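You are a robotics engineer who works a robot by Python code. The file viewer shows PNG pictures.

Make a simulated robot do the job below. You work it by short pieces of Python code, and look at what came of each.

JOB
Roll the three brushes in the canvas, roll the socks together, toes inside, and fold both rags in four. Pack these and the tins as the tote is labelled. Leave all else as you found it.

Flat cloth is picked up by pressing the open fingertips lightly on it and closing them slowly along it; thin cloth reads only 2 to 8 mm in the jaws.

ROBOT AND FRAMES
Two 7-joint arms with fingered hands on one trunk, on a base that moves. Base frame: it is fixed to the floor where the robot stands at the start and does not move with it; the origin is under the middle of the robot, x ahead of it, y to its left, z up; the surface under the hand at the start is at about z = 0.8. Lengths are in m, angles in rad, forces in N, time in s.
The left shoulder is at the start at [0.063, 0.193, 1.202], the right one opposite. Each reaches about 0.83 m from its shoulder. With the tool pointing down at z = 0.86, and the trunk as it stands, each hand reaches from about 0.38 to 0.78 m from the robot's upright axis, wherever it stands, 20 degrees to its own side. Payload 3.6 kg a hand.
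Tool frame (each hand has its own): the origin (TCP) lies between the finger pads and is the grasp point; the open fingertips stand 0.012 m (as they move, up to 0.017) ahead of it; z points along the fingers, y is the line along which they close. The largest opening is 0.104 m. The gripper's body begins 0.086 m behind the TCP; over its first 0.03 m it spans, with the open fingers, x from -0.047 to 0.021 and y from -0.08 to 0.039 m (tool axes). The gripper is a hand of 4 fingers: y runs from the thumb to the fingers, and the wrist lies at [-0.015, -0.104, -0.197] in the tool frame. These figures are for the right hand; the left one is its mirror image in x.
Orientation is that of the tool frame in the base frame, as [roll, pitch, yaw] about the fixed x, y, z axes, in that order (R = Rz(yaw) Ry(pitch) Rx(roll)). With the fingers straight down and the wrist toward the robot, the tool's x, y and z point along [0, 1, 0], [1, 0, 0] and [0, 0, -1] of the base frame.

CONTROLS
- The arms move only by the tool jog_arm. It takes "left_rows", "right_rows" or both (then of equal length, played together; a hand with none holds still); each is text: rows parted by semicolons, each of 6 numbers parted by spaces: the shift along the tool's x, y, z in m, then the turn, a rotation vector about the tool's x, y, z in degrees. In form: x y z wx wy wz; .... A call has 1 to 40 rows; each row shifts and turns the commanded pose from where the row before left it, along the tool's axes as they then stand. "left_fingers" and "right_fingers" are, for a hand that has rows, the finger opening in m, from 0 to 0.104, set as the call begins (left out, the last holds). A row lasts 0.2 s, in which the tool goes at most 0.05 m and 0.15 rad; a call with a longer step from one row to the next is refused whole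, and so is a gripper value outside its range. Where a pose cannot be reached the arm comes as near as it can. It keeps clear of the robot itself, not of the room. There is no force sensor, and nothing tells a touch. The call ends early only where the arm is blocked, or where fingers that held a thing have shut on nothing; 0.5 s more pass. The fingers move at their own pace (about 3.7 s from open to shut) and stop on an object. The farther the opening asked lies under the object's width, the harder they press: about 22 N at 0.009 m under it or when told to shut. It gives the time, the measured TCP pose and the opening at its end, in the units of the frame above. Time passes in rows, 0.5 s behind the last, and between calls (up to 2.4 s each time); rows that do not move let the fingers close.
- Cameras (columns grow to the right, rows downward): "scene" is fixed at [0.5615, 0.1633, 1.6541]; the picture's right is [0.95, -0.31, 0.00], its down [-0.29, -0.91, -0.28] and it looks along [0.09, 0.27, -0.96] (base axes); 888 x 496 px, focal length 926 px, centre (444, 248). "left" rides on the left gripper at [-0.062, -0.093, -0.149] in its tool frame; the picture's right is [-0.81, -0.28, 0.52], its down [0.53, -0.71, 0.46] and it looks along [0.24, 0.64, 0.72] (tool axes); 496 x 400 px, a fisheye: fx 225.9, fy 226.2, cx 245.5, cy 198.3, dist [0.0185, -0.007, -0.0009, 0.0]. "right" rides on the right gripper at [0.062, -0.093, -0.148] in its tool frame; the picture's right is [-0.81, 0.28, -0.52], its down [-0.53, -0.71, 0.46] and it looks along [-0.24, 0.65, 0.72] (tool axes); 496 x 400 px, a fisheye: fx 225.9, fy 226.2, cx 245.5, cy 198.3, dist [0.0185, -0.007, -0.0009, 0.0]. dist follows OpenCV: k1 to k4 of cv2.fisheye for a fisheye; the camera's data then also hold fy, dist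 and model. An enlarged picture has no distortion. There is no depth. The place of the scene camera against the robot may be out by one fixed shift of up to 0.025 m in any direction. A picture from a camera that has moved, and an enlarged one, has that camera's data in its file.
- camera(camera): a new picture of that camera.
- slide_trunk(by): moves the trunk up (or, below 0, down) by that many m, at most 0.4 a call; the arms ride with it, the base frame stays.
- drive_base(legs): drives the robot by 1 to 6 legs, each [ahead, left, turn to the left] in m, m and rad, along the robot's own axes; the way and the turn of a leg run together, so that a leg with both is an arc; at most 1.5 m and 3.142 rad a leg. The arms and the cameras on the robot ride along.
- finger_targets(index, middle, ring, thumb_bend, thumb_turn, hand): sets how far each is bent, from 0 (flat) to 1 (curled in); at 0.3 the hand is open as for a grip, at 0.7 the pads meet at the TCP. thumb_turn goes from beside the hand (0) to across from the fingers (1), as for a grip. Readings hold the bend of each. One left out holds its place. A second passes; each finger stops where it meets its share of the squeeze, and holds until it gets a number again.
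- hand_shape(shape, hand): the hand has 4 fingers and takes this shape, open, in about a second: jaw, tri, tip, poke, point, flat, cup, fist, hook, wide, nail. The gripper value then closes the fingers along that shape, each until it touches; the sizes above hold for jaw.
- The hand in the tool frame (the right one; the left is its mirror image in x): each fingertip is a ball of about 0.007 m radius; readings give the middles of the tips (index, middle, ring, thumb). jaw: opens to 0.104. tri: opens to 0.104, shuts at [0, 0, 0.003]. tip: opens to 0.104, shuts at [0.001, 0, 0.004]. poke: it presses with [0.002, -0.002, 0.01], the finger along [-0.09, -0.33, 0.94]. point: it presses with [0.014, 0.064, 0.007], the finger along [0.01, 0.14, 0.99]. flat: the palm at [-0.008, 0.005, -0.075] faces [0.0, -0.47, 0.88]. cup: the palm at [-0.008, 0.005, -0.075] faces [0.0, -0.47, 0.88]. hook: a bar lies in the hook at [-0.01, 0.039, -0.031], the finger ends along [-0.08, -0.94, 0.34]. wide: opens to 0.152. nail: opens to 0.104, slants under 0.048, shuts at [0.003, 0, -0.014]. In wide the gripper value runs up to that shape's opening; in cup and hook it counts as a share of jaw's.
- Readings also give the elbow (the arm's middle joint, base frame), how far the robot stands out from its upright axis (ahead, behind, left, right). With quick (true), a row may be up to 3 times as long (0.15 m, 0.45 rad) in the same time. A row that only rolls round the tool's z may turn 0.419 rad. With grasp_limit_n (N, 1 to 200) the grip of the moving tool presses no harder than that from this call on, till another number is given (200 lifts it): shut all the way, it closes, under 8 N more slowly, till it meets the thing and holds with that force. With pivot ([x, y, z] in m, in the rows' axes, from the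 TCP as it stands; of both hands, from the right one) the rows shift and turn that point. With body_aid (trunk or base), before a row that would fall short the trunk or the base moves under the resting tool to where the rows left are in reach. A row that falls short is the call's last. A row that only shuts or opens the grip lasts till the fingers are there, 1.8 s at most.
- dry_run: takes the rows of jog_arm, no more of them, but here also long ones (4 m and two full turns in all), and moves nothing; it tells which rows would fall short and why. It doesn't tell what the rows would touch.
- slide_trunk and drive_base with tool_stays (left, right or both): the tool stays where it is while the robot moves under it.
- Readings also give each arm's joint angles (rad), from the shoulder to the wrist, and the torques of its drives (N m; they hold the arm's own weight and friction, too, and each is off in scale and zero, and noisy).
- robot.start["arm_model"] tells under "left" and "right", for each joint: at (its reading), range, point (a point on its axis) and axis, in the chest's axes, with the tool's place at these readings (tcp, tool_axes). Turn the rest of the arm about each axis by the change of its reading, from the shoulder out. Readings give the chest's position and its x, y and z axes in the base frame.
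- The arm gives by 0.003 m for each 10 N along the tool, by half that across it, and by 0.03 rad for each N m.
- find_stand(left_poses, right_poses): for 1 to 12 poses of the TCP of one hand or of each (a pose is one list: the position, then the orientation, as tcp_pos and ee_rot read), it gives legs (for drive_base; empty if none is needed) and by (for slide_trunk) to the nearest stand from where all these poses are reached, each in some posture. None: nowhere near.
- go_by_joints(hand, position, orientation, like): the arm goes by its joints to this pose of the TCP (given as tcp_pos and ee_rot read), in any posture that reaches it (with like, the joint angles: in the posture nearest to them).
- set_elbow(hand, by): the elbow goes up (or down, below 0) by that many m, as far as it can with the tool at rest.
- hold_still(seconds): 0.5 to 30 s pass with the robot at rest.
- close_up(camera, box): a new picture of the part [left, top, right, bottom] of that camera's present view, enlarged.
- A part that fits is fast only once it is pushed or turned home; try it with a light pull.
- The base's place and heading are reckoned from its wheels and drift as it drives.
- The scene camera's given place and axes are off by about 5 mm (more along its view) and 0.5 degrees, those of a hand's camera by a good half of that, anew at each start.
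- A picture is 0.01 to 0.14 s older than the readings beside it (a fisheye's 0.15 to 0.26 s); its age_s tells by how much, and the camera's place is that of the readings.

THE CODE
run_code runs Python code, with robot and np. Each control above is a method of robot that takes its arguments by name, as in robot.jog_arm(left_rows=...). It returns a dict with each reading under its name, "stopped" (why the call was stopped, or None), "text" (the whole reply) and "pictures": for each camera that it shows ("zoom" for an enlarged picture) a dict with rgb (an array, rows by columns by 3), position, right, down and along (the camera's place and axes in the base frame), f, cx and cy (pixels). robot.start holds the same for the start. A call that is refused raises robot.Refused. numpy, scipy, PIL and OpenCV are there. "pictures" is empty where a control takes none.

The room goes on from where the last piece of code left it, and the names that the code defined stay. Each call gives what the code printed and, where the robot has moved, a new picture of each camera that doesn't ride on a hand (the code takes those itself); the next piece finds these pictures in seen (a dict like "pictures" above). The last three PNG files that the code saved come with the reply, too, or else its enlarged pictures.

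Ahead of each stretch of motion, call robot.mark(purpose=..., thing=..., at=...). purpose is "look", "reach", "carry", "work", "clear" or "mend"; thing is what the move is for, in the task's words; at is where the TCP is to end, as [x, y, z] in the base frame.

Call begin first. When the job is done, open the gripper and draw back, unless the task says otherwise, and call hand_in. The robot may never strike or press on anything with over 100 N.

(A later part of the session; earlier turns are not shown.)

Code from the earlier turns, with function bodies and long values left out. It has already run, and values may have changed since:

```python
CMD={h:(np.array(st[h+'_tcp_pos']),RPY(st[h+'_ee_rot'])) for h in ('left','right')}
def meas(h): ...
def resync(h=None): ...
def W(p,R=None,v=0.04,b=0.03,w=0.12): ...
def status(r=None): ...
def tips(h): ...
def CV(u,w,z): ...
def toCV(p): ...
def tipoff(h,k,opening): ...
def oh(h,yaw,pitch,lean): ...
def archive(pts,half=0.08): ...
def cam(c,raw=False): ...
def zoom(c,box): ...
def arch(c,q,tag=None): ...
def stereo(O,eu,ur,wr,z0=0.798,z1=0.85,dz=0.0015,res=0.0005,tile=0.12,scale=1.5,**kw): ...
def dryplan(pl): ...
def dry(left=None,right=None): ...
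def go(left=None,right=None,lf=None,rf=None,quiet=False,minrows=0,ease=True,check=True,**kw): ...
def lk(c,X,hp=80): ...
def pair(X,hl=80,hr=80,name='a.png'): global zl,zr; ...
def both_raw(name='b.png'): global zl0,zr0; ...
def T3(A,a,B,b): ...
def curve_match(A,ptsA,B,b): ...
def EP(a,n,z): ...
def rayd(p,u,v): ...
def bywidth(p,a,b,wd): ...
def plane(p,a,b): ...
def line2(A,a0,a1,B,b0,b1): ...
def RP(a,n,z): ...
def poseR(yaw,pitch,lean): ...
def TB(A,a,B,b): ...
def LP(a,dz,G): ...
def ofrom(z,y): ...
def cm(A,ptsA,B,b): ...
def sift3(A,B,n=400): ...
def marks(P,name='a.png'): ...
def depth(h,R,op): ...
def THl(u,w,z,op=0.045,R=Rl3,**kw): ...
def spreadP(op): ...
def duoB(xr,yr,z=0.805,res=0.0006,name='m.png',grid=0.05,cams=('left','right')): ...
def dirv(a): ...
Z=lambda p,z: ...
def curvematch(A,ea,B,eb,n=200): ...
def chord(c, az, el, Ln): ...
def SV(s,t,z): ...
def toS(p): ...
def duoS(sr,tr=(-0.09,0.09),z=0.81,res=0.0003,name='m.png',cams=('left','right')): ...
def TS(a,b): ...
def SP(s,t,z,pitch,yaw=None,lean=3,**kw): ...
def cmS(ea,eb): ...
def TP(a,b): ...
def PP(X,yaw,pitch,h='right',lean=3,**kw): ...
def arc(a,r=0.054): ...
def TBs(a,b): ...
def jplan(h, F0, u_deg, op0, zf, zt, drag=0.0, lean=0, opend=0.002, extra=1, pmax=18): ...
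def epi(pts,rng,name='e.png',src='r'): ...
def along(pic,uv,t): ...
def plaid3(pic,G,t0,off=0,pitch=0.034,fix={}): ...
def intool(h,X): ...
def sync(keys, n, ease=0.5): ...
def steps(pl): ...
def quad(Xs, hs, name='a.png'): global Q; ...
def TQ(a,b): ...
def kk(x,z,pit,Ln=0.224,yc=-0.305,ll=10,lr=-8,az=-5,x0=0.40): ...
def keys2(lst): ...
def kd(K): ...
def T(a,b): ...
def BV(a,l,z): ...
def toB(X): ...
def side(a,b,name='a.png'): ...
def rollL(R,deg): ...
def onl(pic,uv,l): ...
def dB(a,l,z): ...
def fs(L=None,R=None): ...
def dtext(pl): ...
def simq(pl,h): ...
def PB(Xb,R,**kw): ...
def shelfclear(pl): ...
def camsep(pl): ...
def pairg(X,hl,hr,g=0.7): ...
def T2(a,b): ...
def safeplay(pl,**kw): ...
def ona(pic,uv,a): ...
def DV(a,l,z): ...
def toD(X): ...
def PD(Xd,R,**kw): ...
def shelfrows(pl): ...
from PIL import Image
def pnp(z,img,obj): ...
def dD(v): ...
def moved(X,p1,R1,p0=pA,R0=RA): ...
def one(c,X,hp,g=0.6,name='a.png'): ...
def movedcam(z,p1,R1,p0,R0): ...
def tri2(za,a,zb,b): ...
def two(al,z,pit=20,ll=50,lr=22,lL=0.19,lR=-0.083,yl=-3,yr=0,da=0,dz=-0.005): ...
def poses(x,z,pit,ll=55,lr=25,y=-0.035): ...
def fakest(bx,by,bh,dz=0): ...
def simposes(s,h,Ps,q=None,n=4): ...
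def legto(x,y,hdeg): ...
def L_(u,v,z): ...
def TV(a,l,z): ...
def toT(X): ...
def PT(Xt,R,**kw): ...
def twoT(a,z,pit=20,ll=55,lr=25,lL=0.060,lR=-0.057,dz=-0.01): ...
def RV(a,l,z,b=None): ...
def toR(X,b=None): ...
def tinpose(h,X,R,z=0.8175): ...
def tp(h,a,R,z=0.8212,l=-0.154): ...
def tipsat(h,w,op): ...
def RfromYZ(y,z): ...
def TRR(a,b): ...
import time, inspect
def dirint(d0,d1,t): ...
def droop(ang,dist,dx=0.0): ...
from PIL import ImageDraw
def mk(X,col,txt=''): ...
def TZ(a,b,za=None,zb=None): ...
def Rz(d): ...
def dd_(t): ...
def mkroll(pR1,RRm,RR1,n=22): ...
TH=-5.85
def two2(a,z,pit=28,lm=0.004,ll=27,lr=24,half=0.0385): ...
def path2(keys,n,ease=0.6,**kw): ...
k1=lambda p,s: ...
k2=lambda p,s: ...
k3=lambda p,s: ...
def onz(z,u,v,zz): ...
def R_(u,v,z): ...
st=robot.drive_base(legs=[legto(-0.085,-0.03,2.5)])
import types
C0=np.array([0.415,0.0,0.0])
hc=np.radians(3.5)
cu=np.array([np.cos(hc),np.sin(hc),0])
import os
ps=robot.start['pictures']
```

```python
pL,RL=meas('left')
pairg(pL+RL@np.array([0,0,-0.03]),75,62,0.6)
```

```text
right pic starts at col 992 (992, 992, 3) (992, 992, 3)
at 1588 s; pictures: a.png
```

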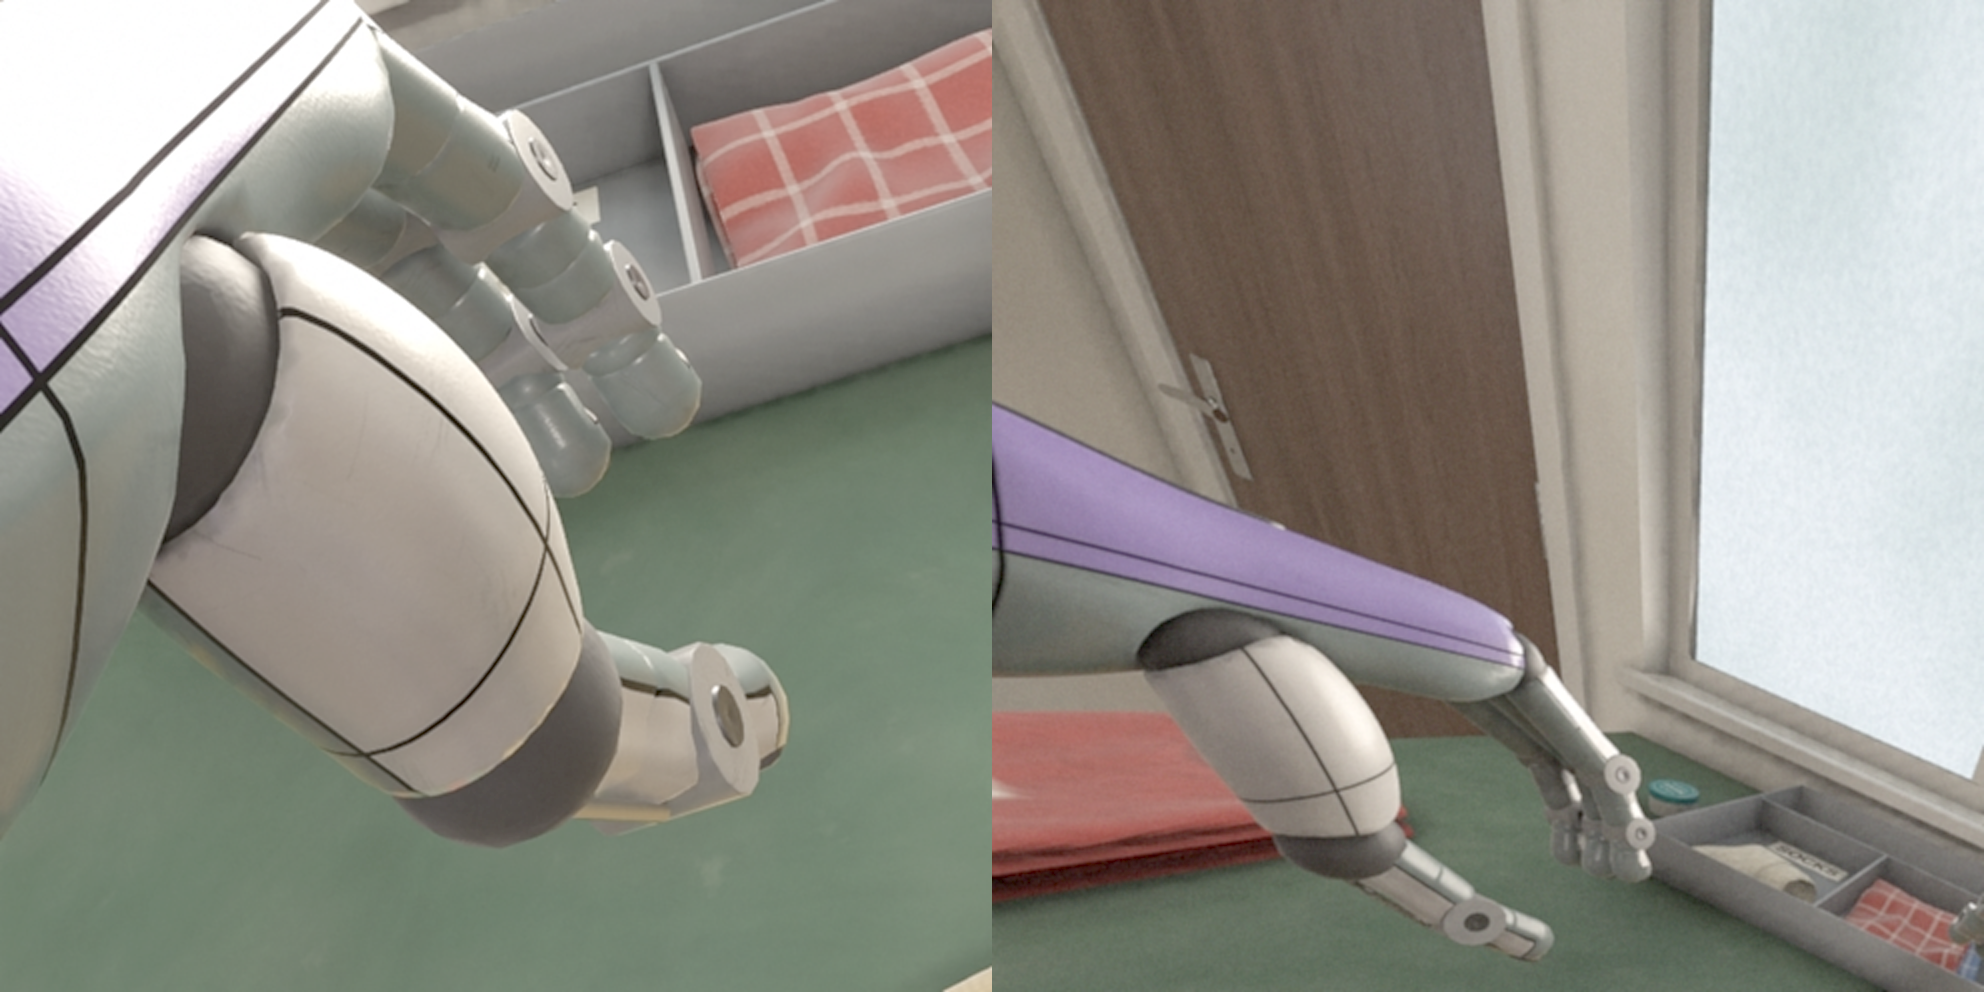

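```python
for nm,a,b in [('thumb disc',(728,714),(1478,921)),('thumb seam x',(545,540),(1337,790)),('thumb ball',(500,745),(1340,840)),('index pip',(543,158),(1623,774)),('index dip',(638,282),(1639,833)),('index knuckle',(378,35),(1522,665)),('index tip',(650,390),(1632,864)),('thumb base',(283,313),(1243,647))]:
    X,e=TBs(a,b); print(nm,(RL.T@(X-pL)).round(4),e)
print(st['left_fingertips'])
# window sill, from the earlier pair
both_raw()
pairg(TV(0.23,0.10,0.87),50,50,0.6)
```

```text
thumb disc [-0.0094 -0.0339 -0.0171] [0.0003 0.0003]
thumb seam x [-0.0197 -0.036  -0.0673] [0.0001 0.0001]
thumb ball [-0.0015 -0.0401 -0.0516] [0.0014 0.0014]
index pip [-0.0171  0.0394 -0.035 ] [0.0003 0.0003]
index dip [-0.0152  0.0325 -0.0109] [0.0001 0.0001]
index knuckle [-0.0211  0.0239 -0.0773] [0.0019 0.0019]
index tip [-0.0056  0.0268  0.0041] [0.0006 0.0006]
thumb base [-0.0199 -0.0278 -0.0958] [0.0004 0.0004]
[[-0.0065, 0.0241, 0.0041], [0.011, 0.0241, 0.0038], [0.0269, 0.0248, 0.0001], [0.0006, -0.0244, 0.003]]
right pic starts at col 992 (992, 992, 3) (992, 992, 3)
at 1588 s; pictures: b.png, a.png
```

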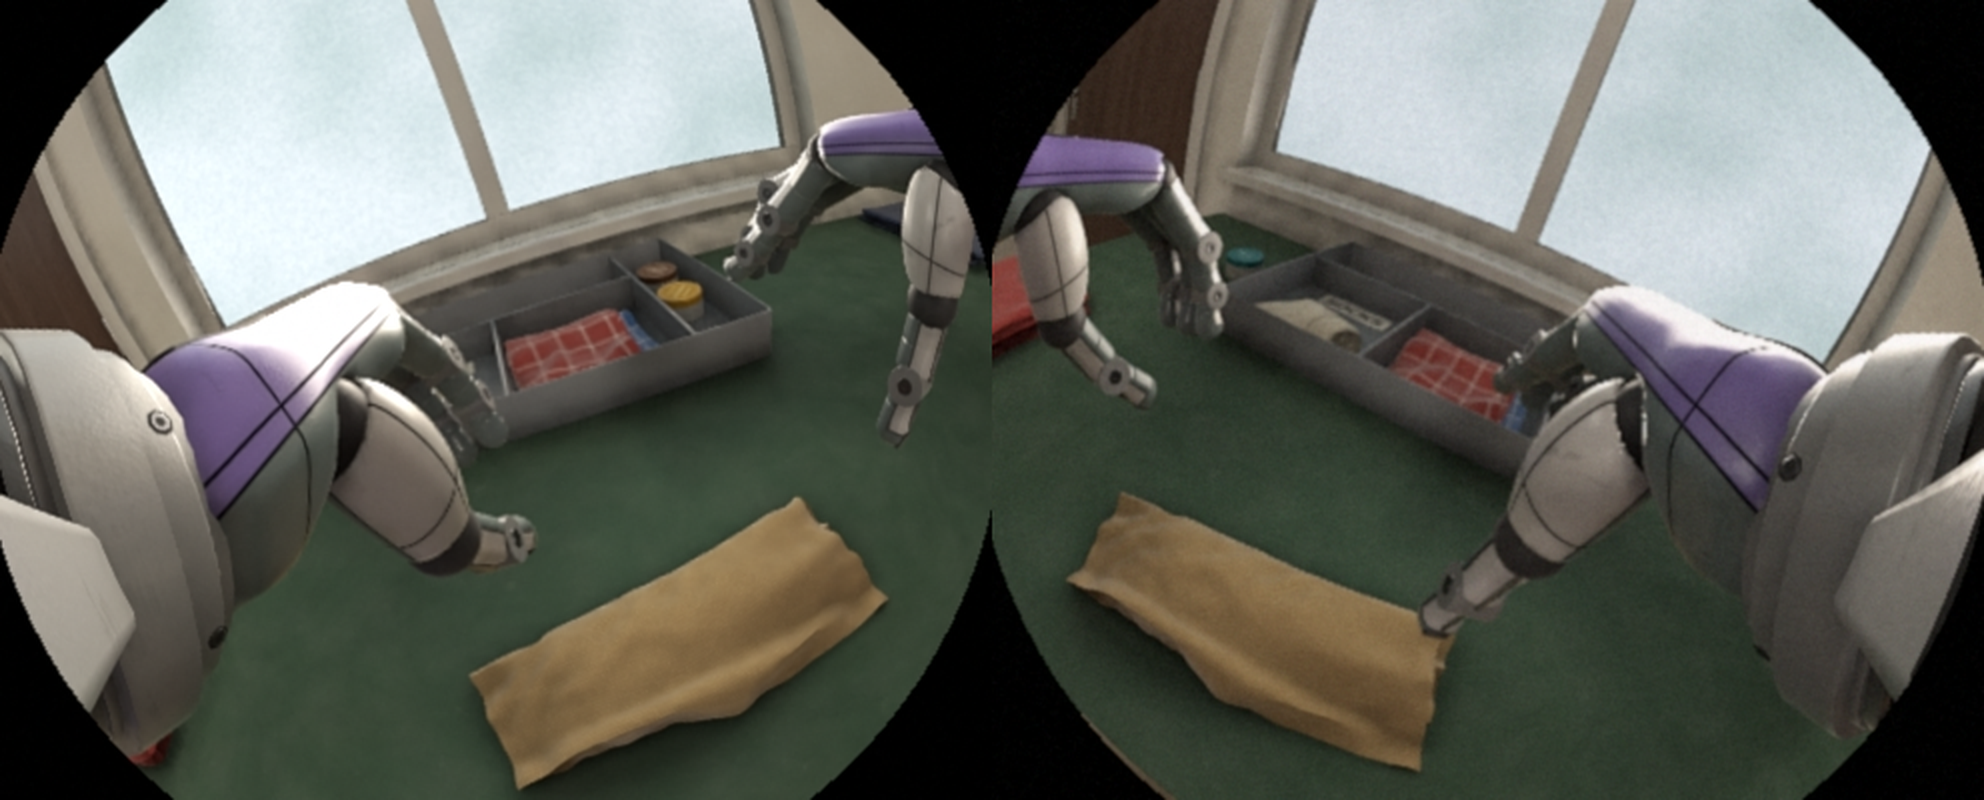

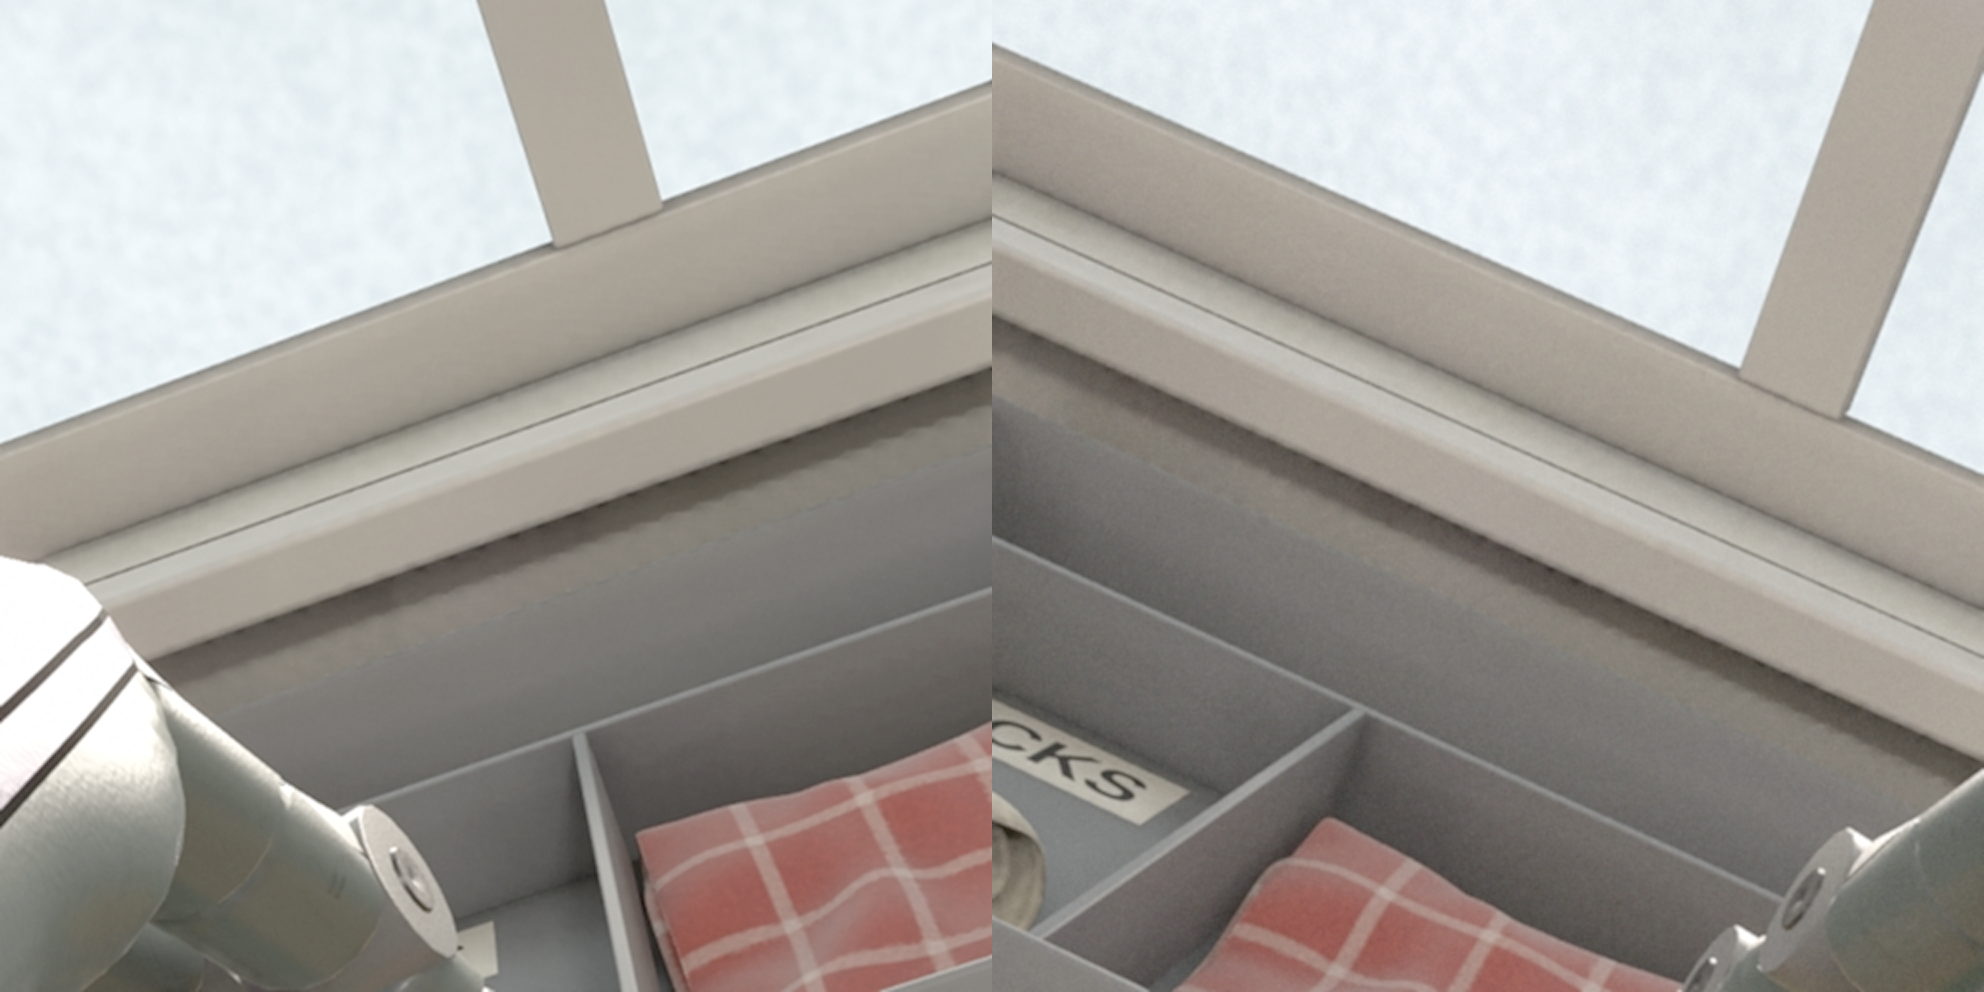

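```python
for nm,a,b in [('mullion L',(557,246),(1740,373)),('mullion R',(663,205),(1843,416)),('junction',(580,735),(1360,712))]:
    X,e=TBs(a,b); print(nm,toT(X),e)
for nm,uv in [('sill top front',(500,455)),('sill bottom front',(500,537)),('far rim',(620,580))]:
    print(nm,[toT(L_(uv[0],uv[1],z))[[0,2]].tolist() for z in (0.851,0.87,0.88,0.89,0.90,0.91)])
sc=cam('scene'); A_=onz(sc,545,355,0.851); B_=onz(sc,868,277,0.851); ea=(B_-A_)/np.linalg.norm(B_-A_); print('scene tote',A_,B_,np.linalg.norm(B_-A_))
for nm,uv in [('band left edge',(860,200)),('band right edge',(880,178))]:
    print(nm,[(z,round(float((onz(sc,uv[0],uv[1],z)-B_)@ea),3)) for z in (0.80,0.87,0.89,0.91)])
z=zoom('scene',[760,120,888,320]); Image.fromarray(z['rgb']).save('c.png')
qL=np.array(st['left_joint angles']); qR=np.array(st['right_joint angles'])
for B in [(0.128,0.115,-5.85)]:
    s=fakest(*B)
    for pit in (12,18,25,32):
        for h,q,l,yw in (('left',qL,0.095+0.068,-9),('right',qR,0.095-0.068,9)):
            Ps=[(TV(0.0,l,0.95),oh(h,TH+yw,10,11)),(TV(0.15,l,0.90),oh(h,TH+yw,pit,11)),(TV(0.15,l,0.842),oh(h,TH+yw,pit,11))]
            print(pit,h,simposes(s,h,Ps,q)[1:,[3,7]].round(2).tolist())
print(TV(0.15,0.095,0))
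```

```text
mullion L [0.2896 0.0527 0.9436] [0.0002 0.0002]
mullion R [0.2961 0.0129 0.9428] [0.0001 0.0001]
junction [0.0909 0.092  0.8506] [0.0002 0.0002]
sill top front [[0.4019, 0.851], [0.3321, 0.87], [0.2953, 0.88], [0.2586, 0.89], [0.2219, 0.9], [0.1852, 0.91]]
sill bottom front [[0.2949, 0.851], [0.2337, 0.87], [0.2016, 0.88], [0.1694, 0.89], [0.1372, 0.9], [0.105, 0.91]]
far rim [[0.2052, 0.851], [0.1512, 0.87], [0.1229, 0.88], [0.0946, 0.89], [0.0662, 0.9], [0.0378, 0.91]]
scene tote [0.68843718 0.26961289 0.851     ] [0.98782549 0.24762025 0.851     ] 0.30019499342342854
band left edge [(0.8, 0.047), (0.87, 0.009), (0.89, -0.002), (0.91, -0.013)]
band right edge [(0.8, 0.074), (0.87, 0.034), (0.89, 0.022), (0.91, 0.011)]
12 left [[0.19, 19.04], [0.19, 32.06]]
12 right [[0.2, 17.09], [0.19, 29.79]]
18 left [[0.2, 11.32], [0.19, 25.85]]
18 right [[0.2, 9.37], [0.19, 23.54]]
25 left [[0.21, 3.45], [0.19, 20.16]]
25 right [[0.25, 1.69], [0.19, 17.82]]
32 left [[0.4, 0.38], [0.19, 16.88]]
32 right [[0.46, 0.15], [0.19, 14.54]]
[0.927804   0.02364409 0.        ]
at 1588 s; pictures: c.png
```

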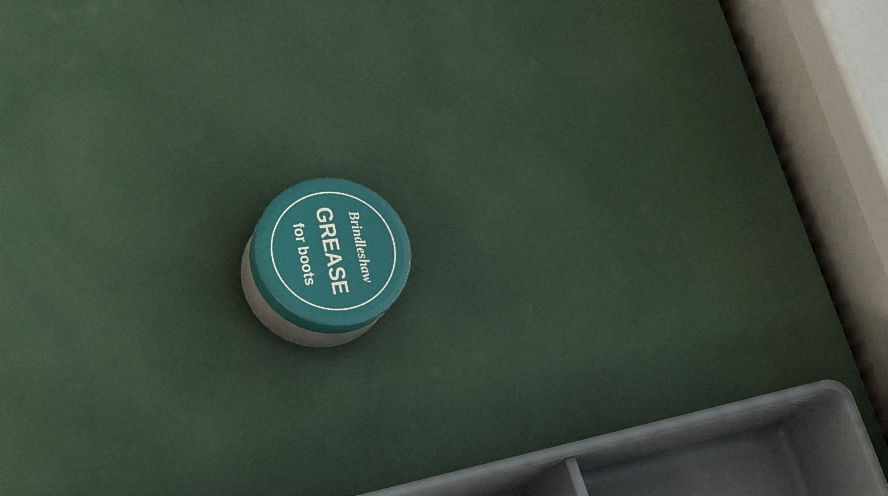

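```python
pairg(np.array([0.42,0.0,0.815]),118,118,0.7)
print({k:v for k,v in st.items() if k not in('pictures','text') and not k.startswith(('left','right'))})
E1=L_(5,842,0.801); E2=L_(985,757,0.801); E3=R_(1000,467,0.801); E4=R_(1670,988,0.801); print(E1,E2,E3,E4); print([toT(e) for e in (E1,E2,E3,E4)])
Lp=[(TV(0.15,0.163,z),oh('left',TH-9,18,11)) for z in (0.9,0.84)]; Rp=[(TV(0.15,0.027,z),oh('right',TH+9,18,11)) for z in (0.9,0.84)]
r=fs(Lp,Rp)
for dz in (-0.05,-0.08,-0.12):
  for B in [(0.128,0.115,-5.85),(0.115,0.115,-5.85)]:
    s=fakest(*B,dz)
    for h,q,l,yw in (('left',qL,0.095+0.068,-9),):
        Ps=[(TV(0.0,l,0.95),oh(h,TH+yw,10,11)),(TV(0.15,l,0.90),oh(h,TH+yw,18,11)),(TV(0.15,l,0.842),oh(h,TH+yw,18,11))]
        print(dz,B,h,simposes(s,h,Ps,q)[1:,[3,7]].round(2).tolist())
```

```text
right pic starts at col 992 (992, 992, 3) (992, 992, 3)
{'stopped': None, 'clock': 1588.4, 'trunk travel left (down, up)': [-0.432, 0.104], 'robot x, y, heading': [-0.0829, -0.0303, 0.05], 'stands out': [0.61, 0.26, 0.4, 0.49], 'chest position': [-0.0402, -0.0271, 1.2092], 'chest axes': [[0.9031, 0.0475, -0.4269], [-0.0525, 0.9986, 0.0001], [0.4263, 0.0223, 0.9043]]}
[0.3156 0.1835 0.801 ] [ 0.2802 -0.1093  0.801 ] [0.3137 0.1662 0.801 ] [ 0.278  -0.1262  0.801 ]
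[array([-0.4753,  0.1916,  0.801 ]), array([-0.4807, -0.1033,  0.801 ]), array([-0.4754,  0.1742,  0.801 ]), array([-0.4811, -0.1203,  0.801 ])]
legs: [[0.3, 0.0, 0.0]]
by: -0.2
-0.05 (0.128, 0.115, -5.85) left [[0.2, 3.38], [0.19, 12.98]]
-0.05 (0.115, 0.115, -5.85) left [[0.2, 12.27], [0.19, 22.59]]
-0.08 (0.128, 0.115, -5.85) left [[0.25, 0.55], [0.19, 7.33]]
-0.08 (0.115, 0.115, -5.85) left [[0.2, 8.93], [0.19, 16.58]]
-0.12 (0.128, 0.115, -5.85) left [[0.39, 0.11], [0.19, 2.03]]
-0.12 (0.115, 0.115, -5.85) left [[0.2, 6.33], [0.19, 10.78]]
at 1588 s; pictures: scene, a.png
```

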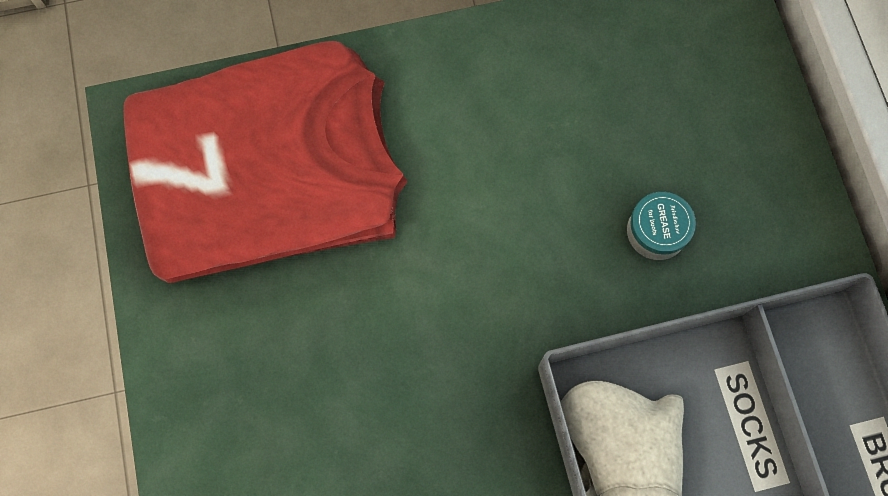

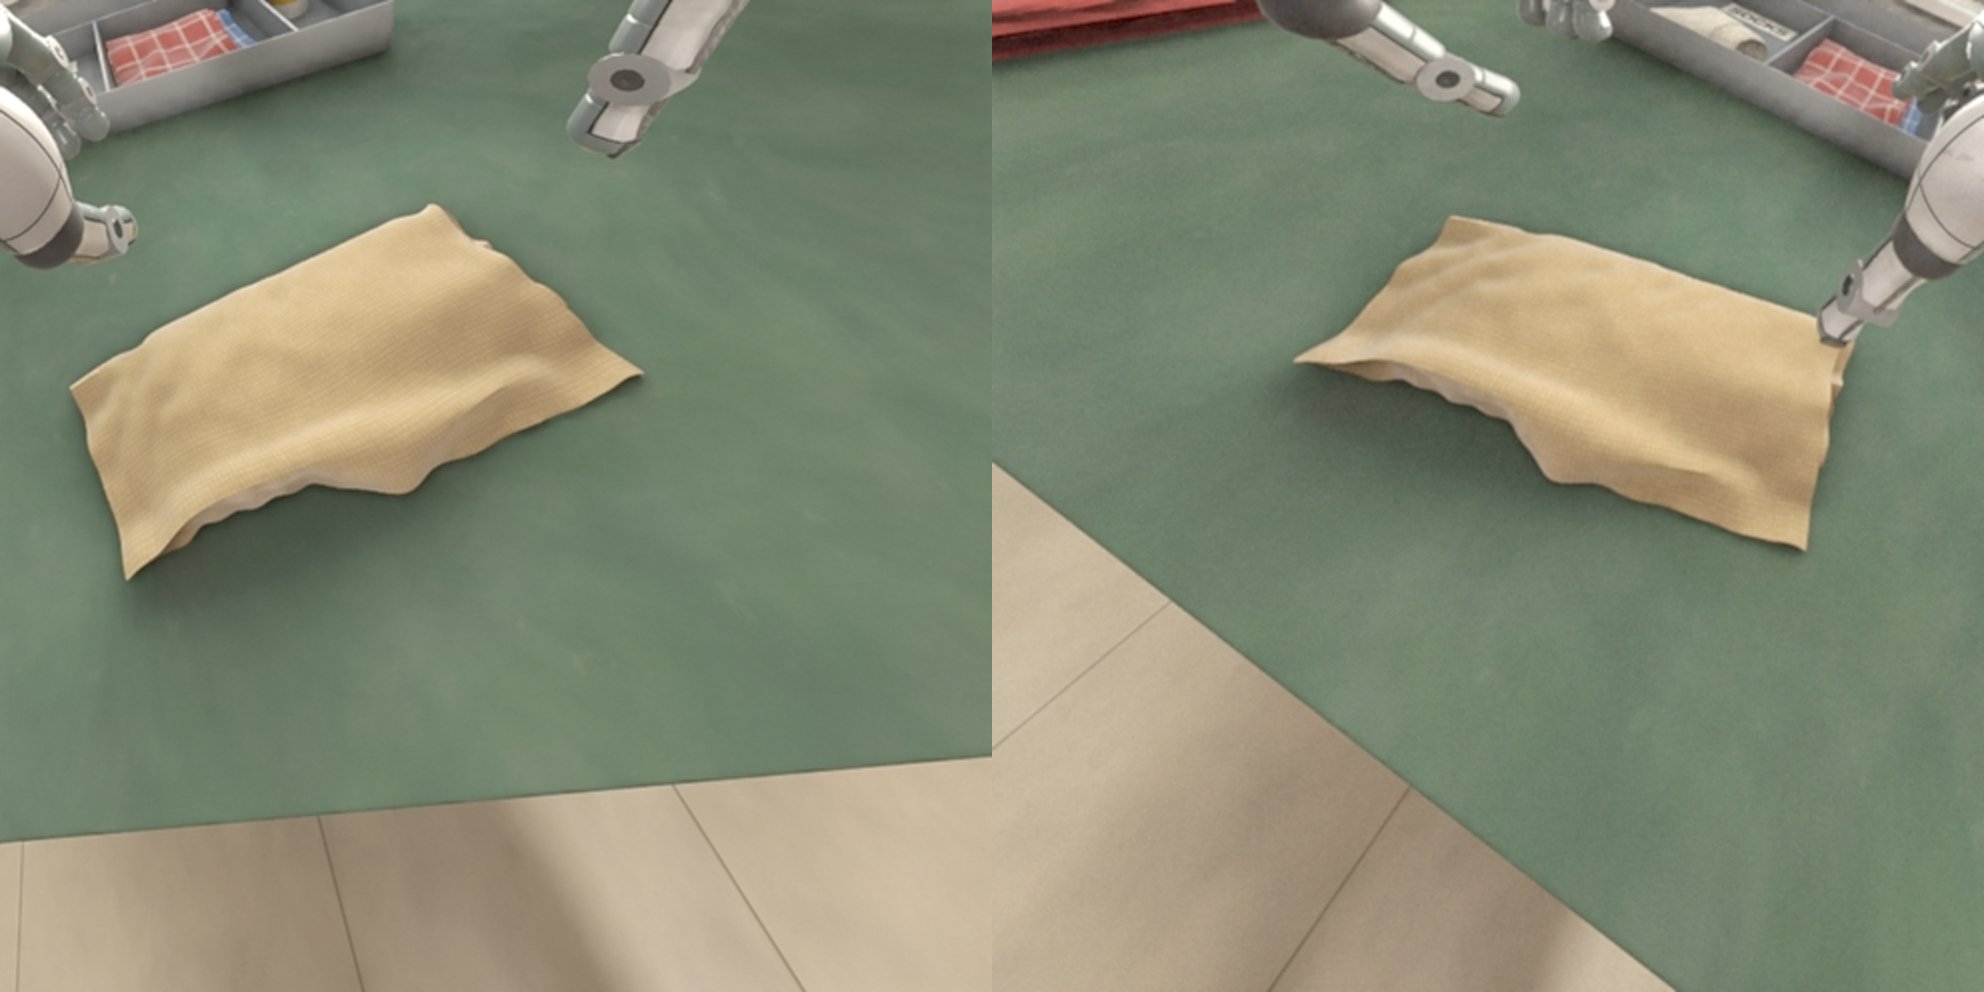

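```python
HC=3.5
def Gw(h,u,w,zball,op,pit=0,ln=11,yw=9):
    R=oh(h,HC+(yw if h=='right' else -yw),pit,ln)
    low=min((R@tipoff(h,k,op))[2] for k in ('index','middle','ring','thumb'))
    p=CV(u,w,0); p[2]=zball-low; return W(p,R)
gL=Gw('left',-0.002,0.058,0.811,0.104); gR=Gw('right',0.002,-0.078,0.811,0.104)
print([toCV(t).round(4).tolist() for t in tipsat('left',gL,0.104)]); print([toCV(t).round(4).tolist() for t in tipsat('right',gR,0.104)])
print('camsep',camsep({'left':[(gL['p'],gL['R'])],'right':[(gR['p'],gR['R'])]}))
b=st['robot x, y, heading']
Bp=TV(-0.647,0.09,0); print(Bp)
for dz in (-0.06,-0.09,-0.12):
    s=fakest(b[0],b[1],np.degrees(b[2]),dz)
    a1=simposes(s,'left',[(gL['p']+[0,0,0.06],gL['R']),(gL['p'],gL['R']),(gL['p']+[0.05,0,0.1],gL['R'])],qL); a2=simposes(s,'right',[(gR['p']+[0,0,0.06],gR['R']),(gR['p'],gR['R']),(gR['p']+[0.05,0,0.1],gR['R'])],qR)
    print(dz); print(a1.round(2)); print(a2.round(2))
    s=fakest(Bp[0],Bp[1],TH,dz)
    for h,q,l,yw in (('left',a1[-1,:7],0.09+0.068,-9),('right',a2[-1,:7],0.09-0.068,9)):
        Ps=[(TV(0.0,l,0.93),oh(h,TH+yw,10,11)),(TV(0.146,l,0.90),oh(h,TH+yw,22,11)),(TV(0.146,l,0.845),oh(h,TH+yw,22,11))]
        print(h,simposes(s,h,Ps,q)[1:,[3,7]].round(2).tolist())
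```

```text
[[0.0557, 0.0421, 0.8142], [0.0583, 0.0586, 0.811], [0.0611, 0.0758, 0.8117], [-0.0609, 0.0667, 0.8141]]
[[0.0597, -0.0621, 0.8142], [0.0623, -0.0786, 0.811], [0.0651, -0.0958, 0.8117], [-0.0569, -0.0867, 0.8141]]
camsep 0.10092909593179644
[0.13444504 0.09990392 0.        ]
-0.06
[[ 1.03  0.46 -0.61  2.08  0.53 -1.6   0.76  0.    0.  ]
 [ 0.92  0.48 -0.65  2.01  0.45 -1.43  0.74  0.    0.  ]
 [ 1.21  0.39 -0.59  1.9   0.6  -1.62  0.7   0.    0.  ]]
[[ 1.76  0.84 -1.52  2.07  0.83 -1.1   1.27  0.    0.  ]
 [ 1.65  0.81 -1.57  2.    0.68 -1.    1.31  0.    0.  ]
 [ 1.86  0.78 -1.48  1.89  1.   -1.09  1.11  0.    0.  ]]
left [[0.67, 0.03], [0.46, 0.02]]
right [[0.69, 0.05], [0.48, 0.04]]
-0.09
[[ 1.1   0.45 -0.59  2.11  0.58 -1.68  0.77  0.    0.  ]
 [ 0.98  0.47 -0.63  2.05  0.49 -1.51  0.75  0.    0.  ]
 [ 1.27  0.38 -0.58  1.91  0.63 -1.69  0.71  0.    0.  ]]
[[ 1.82  0.84 -1.48  2.09  0.9  -1.15  1.25  0.    0.  ]
 [ 1.7   0.83 -1.54  2.04  0.75 -1.05  1.29  0.    0.  ]
 [ 1.9   0.78 -1.44  1.89  1.06 -1.14  1.09  0.    0.  ]]
left [[0.73, 0.03], [0.6, 0.01]]
right [[0.75, 0.04], [0.62, 0.01]]
-0.12
[[ 1.17  0.43 -0.57  2.11  0.62 -1.76  0.79  0.    0.  ]
 [ 1.04  0.46 -0.61  2.08  0.53 -1.6   0.76  0.    0.  ]
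 [ 1.34  0.36 -0.56  1.9   0.67 -1.76  0.71  0.    0.  ]]
[[ 1.87  0.85 -1.44  2.1   0.98 -1.19  1.23  0.    0.  ]
 [ 1.75  0.84 -1.51  2.07  0.83 -1.1   1.26  0.    0.  ]
 [ 1.95  0.77 -1.4   1.89  1.12 -1.19  1.07  0.    0.  ]]
left [[0.77, 0.02], [0.69, 0.0]]
right [[0.78, 0.03], [0.7, 0.0]]
at 1588 s; pictures: none, as the robot has not moved
```

```python
for dz in (0,-0.03):
  for ab in (-0.647,-0.642):
    Bp=TV(ab,0.09,0); s=fakest(Bp[0],Bp[1],TH,dz)
    for pit in (18,24,30):
        out=[]
        for h,q,l,yw in (('left',a1[-1,:7],0.09+0.068,-9),('right',a2[-1,:7],0.09-0.068,9)):
            Ps=[(TV(0.0,l,0.93),oh(h,TH+yw,10,11)),(TV(0.146,l,0.90),oh(h,TH+yw,pit,11)),(TV(0.146,l,0.845),oh(h,TH+yw,pit,11))]
            out.append(simposes(s,h,Ps,q)[-1,[3,7]].round(2).tolist())
        print(dz,ab,pit,out)
print(toT([0.128,0.115,0]))
```

```text
0 -0.647 18 [[0.19, 14.96], [0.19, 14.18]]
0 -0.647 24 [[0.19, 9.46], [0.2, 8.65]]
0 -0.647 30 [[0.2, 5.79], [0.19, 4.94]]
0 -0.642 18 [[0.19, 11.18], [0.19, 10.42]]
0 -0.642 24 [[0.19, 5.51], [0.2, 4.72]]
0 -0.642 30 [[0.23, 1.83], [0.22, 0.93]]
-0.03 -0.647 18 [[0.19, 7.25], [0.19, 6.53]]
-0.03 -0.647 24 [[0.22, 0.77], [0.28, 0.42]]
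-0.03 -0.647 30 [[0.45, 0.09], [0.47, 0.06]]
-0.03 -0.642 18 [[0.19, 3.62], [0.2, 2.91]]
-0.03 -0.642 24 [[0.42, 0.04], [0.45, 0.11]]
-0.03 -0.642 30 [[0.55, 0.03], [0.57, 0.01]]
[-0.655   0.1044  0.    ]
at 1588 s; pictures: none, as the robot has not moved
```

```python
up=np.array([0,0,0.122])
pl=sync({'left':[W(gL['p']+up,gL['R'])],'right':[W(gR['p']+up,gR['R'])]},10)
steps(pl); print(camsep(pl))
robot.mark(purpose='reach',thing='canvas roll with the brushes',at=gL['p'].tolist())
if safeplay(pl,lf=0.104,rf=0.104):
    st=robot.slide_trunk(by=-0.07); print(st['stopped']); resync(); status()
    print(st['stands out'],st['chest axes'],toCV(CMD['left'][0]),toCV(CMD['right'][0]))
    both_raw()
```

```text
left max step 0.0065 max rot 0.044
right max step 0.0062 max rot 0.049
dist [0.166 0.163 0.16  0.156 0.152 0.148 0.144 0.141 0.138 0.136]
0.10092909593179639
left: p=[0.4101 0.0587 0.9391] err=[0.6 0.9 0.1]mm 0.3deg open=0.0987 q=[ 1.04  0.46 -0.61  2.09  0.54 -1.6   0.75]
right: p=[ 0.4215 -0.0778  0.939 ] err=[-0.3 -0.1 -0. ]mm 0.2deg open=0.0981 q=[ 1.76  0.84 -1.51  2.07  0.83 -1.1   1.26]
t 1591.2 stopped None chest [-0.0401, -0.027, 1.2091] base [-0.0833, -0.0304, 0.05]
None
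left: p=[0.4104 0.0582 0.8696] err=[0. 0. 0.]mm 0.0deg open=0.0987 q=[ 1.03  0.35 -0.48  2.14  0.45 -1.7   0.65]
right: p=[ 0.4218 -0.0772  0.8697] err=[0. 0. 0.]mm 0.0deg open=0.0981 q=[ 1.32  0.7  -0.86  2.13  0.7  -1.43  0.96]
t 1592.6 stopped None chest [-0.025, -0.0262, 1.1393] base [-0.0833, -0.0304, 0.05]
[0.58, 0.27, 0.36, 0.45] [[0.8568, 0.0451, -0.5137], [-0.0526, 0.9986, -0.0001], [0.513, 0.027, 0.858]] [-0.0010384   0.05837227  0.8696    ] [ 0.00207437 -0.07747114  0.8697    ]
at 1593 s; pictures: scene, b.png
```

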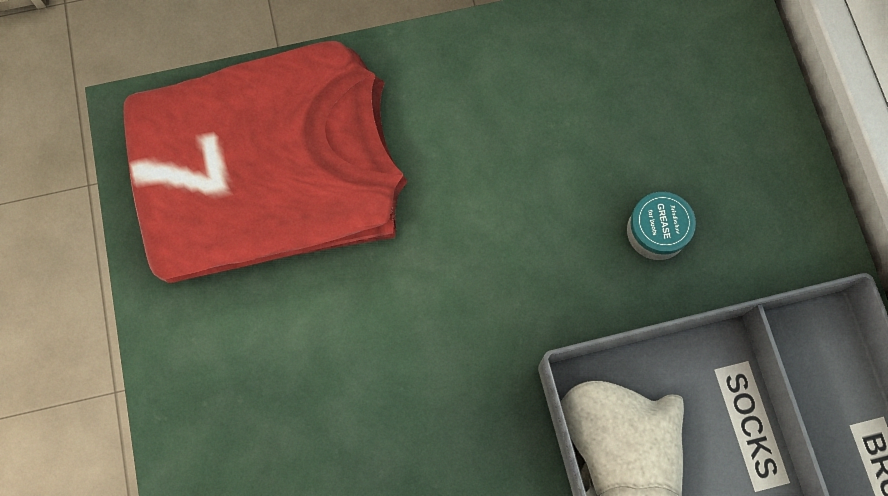

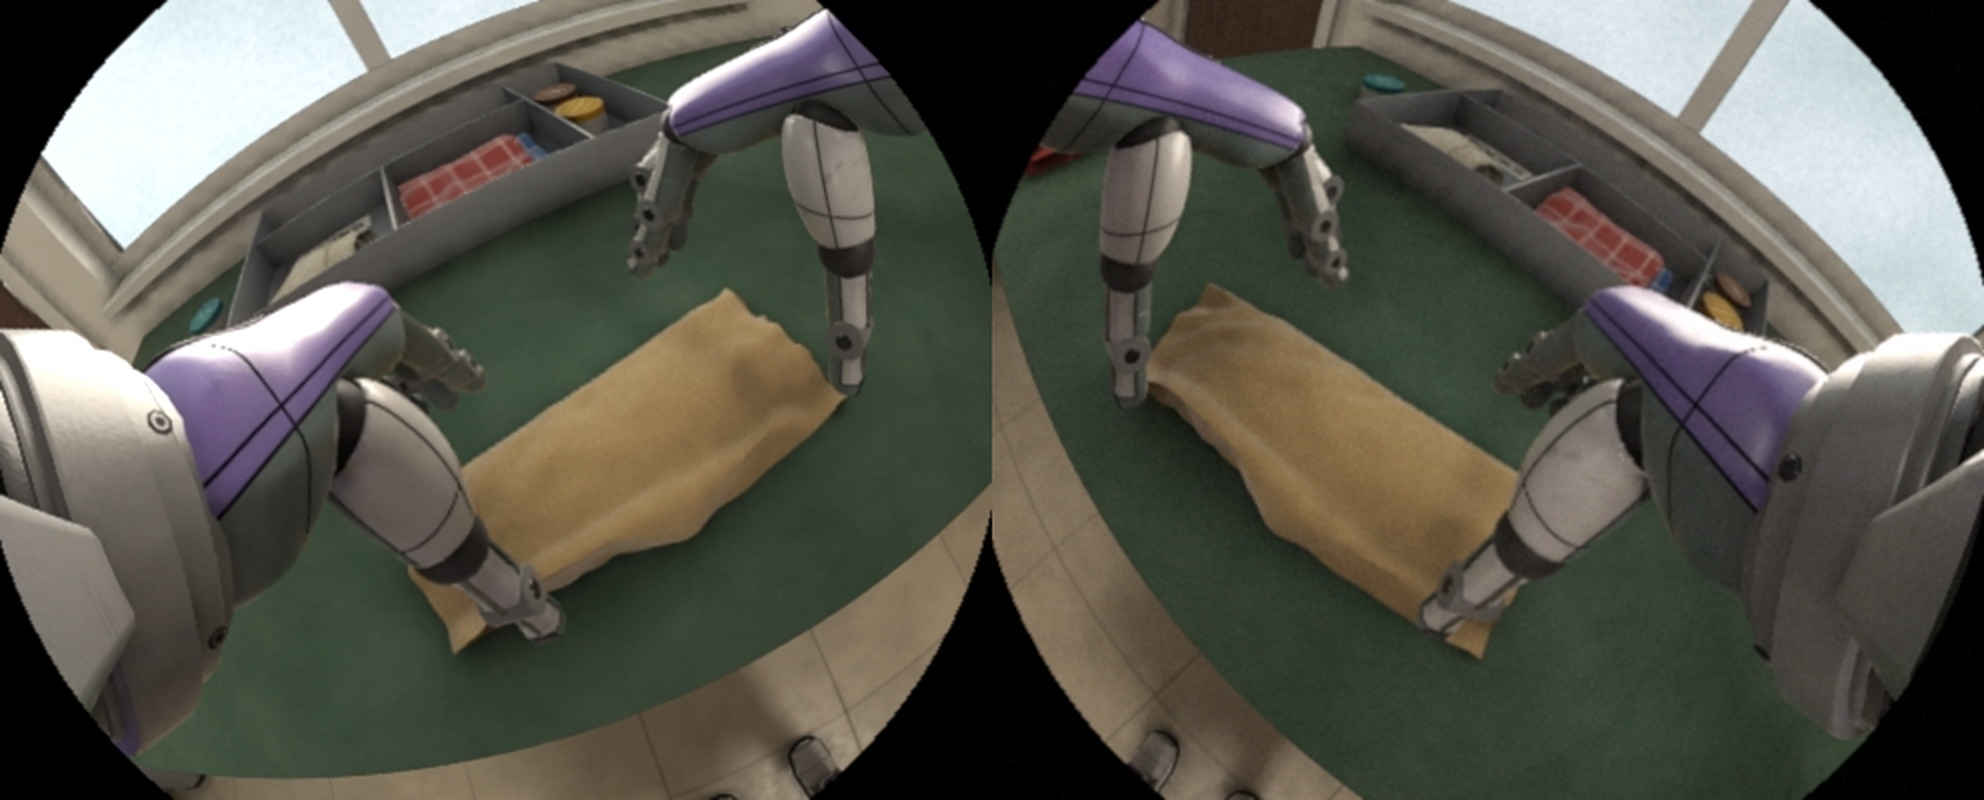

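```python
pairg(CV(0,-0.005,0.815),135,135,0.7)
im=Image.open('a.png').convert('RGB'); d=ImageDraw.Draw(im)
for h,g in (('left',gL),('right',gR)):
    print(h,st[h+'_fingertips'])
    for t in st[h+'_fingertips']:
        X=g['p']+g['R']@np.array(t); print(toCV(X).round(4)); mk(X,(255,0,0)); 
for w in np.arange(-0.12,0.121,0.02):
    mk(CV(0.05,w,0.815),(0,0,255))
im.save('a.png')
```

```text
right pic starts at col 992 (992, 992, 3) (992, 992, 3)
left [[-0.0061, 0.0581, 0.0026], [0.0116, 0.0581, 0.0038], [0.0282, 0.0602, 0.0012], [-0.0003, -0.0589, 0.0016]]
[0.0544 0.0425 0.8156]
[0.0571 0.0594 0.8111]
[0.0618 0.0757 0.8105]
[-0.0603  0.0666  0.8155]
right [[0.0057, 0.0563, 0.0025], [-0.0117, 0.0593, 0.0039], [-0.0272, 0.0592, 0.0001], [-0.0004, -0.0595, 0.0021]]
[ 0.0567 -0.0632  0.8157]
[ 0.0623 -0.0793  0.811 ]
[ 0.0646 -0.0951  0.8117]
[-0.0568 -0.0873  0.8149]
at 1593 s; pictures: a.png
```

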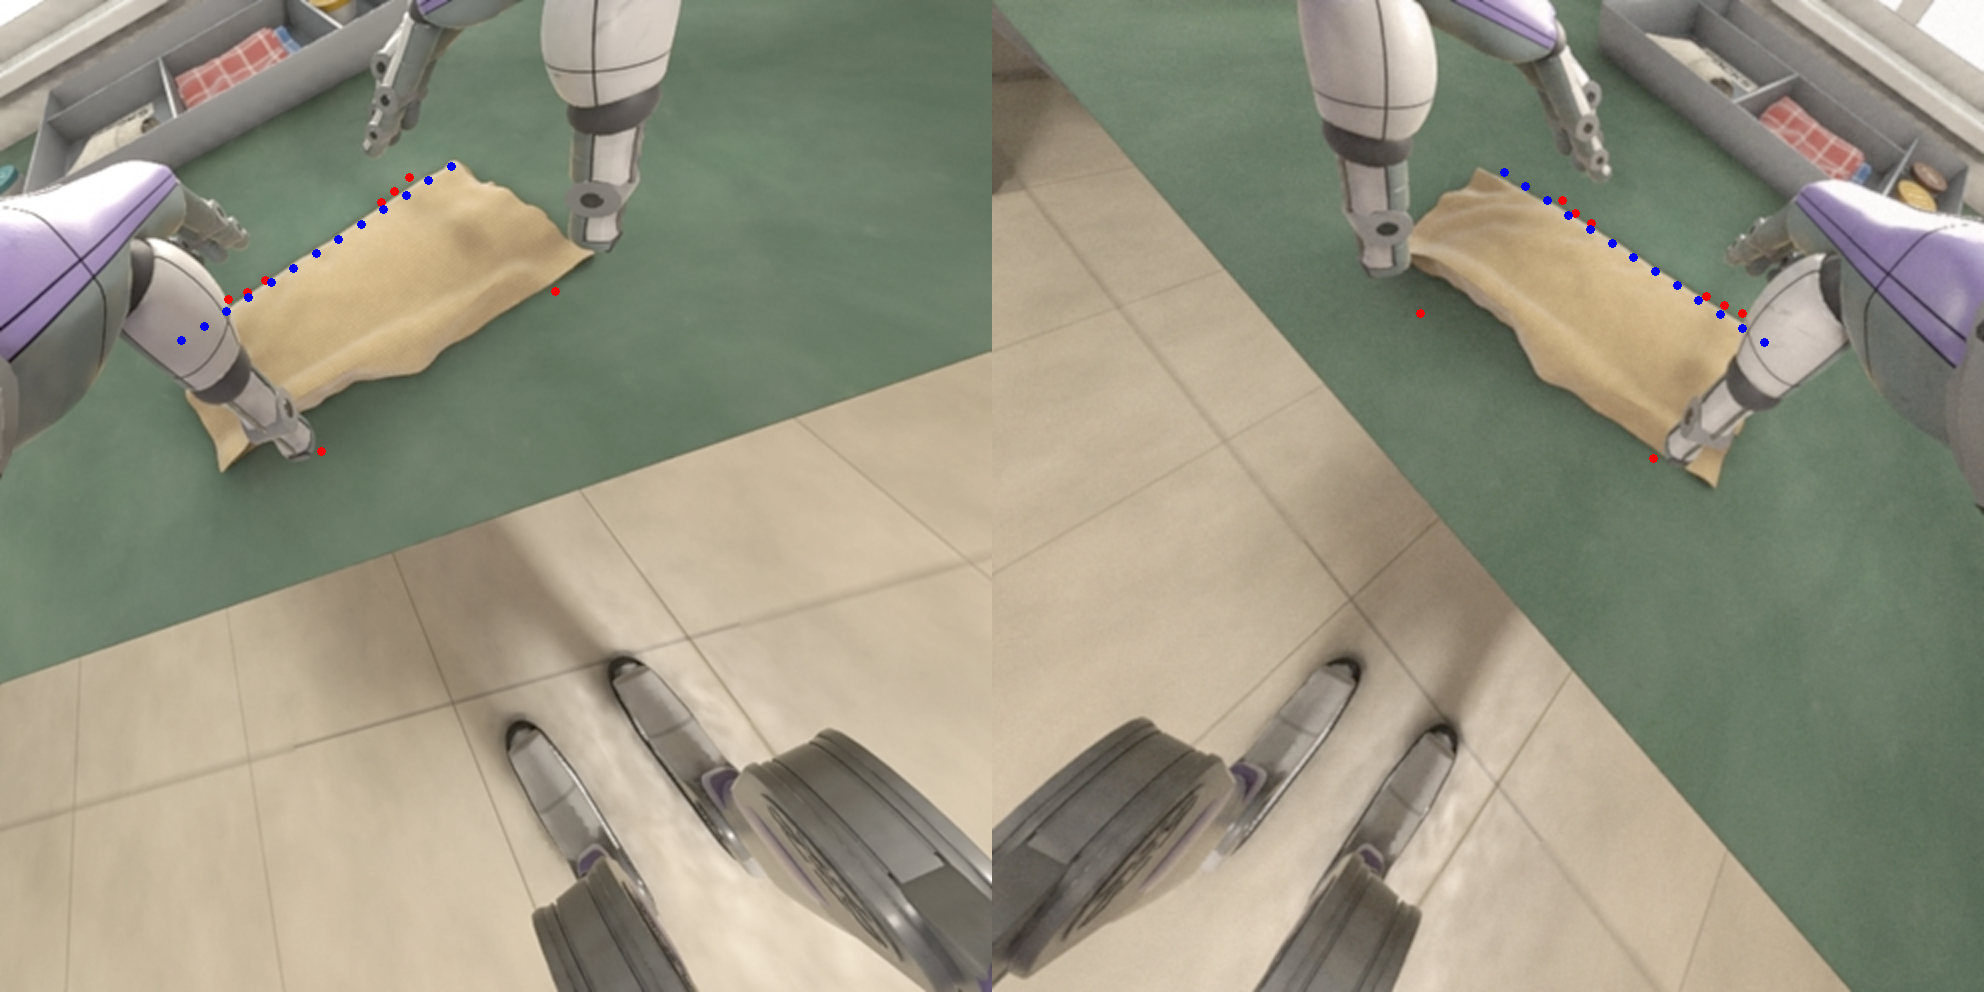

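```python
def Gw2(h,u,w,zball,pit=2,ln=11,yw=9):
    R=oh(h,HC+(yw if h=='right' else -yw),pit,ln)
    low=min((R@np.array(t))[2] for t in st[h+'_fingertips'])
    p=CV(u,w,0); p[2]=zball-low; return W(p,R)
gL=Gw2('left',0.003,0.058,0.8102); gR=Gw2('right',0.003,-0.078,0.8102)
pl=sync({'left':[gL],'right':[gR]},9,ease=0.9)
if safeplay(pl):
    for h in ('left','right'): print([toCV(t).round(4).tolist() for t in tips(h)])
    pairg(CV(0,-0.005,0.815),150,150,0.7)
```

```text
left: p=[0.4135 0.0583 0.8139] err=[-1.   0.2 -0.8]mm 0.6deg open=0.0987 q=[ 0.91  0.37 -0.51  2.08  0.37 -1.5   0.62]
right: p=[ 0.423  -0.0777  0.8134] err=[ 0.2 -0.  -1. ]mm 0.2deg open=0.0981 q=[ 1.19  0.71 -0.91  2.08  0.55 -1.27  0.96]
t 1594.8 stopped None chest [-0.0249, -0.0262, 1.1393] base [-0.0833, -0.0304, 0.05]
[[0.0585, 0.0431, 0.8142], [0.0612, 0.0599, 0.8095], [0.0659, 0.0762, 0.8088], [-0.0562, 0.0666, 0.8107]]
[[0.0579, -0.063, 0.8141], [0.0637, -0.0791, 0.8095], [0.0661, -0.0949, 0.8103], [-0.0554, -0.0876, 0.8091]]
right pic starts at col 992 (992, 992, 3) (992, 992, 3)
at 1595 s; pictures: scene, a.png
```

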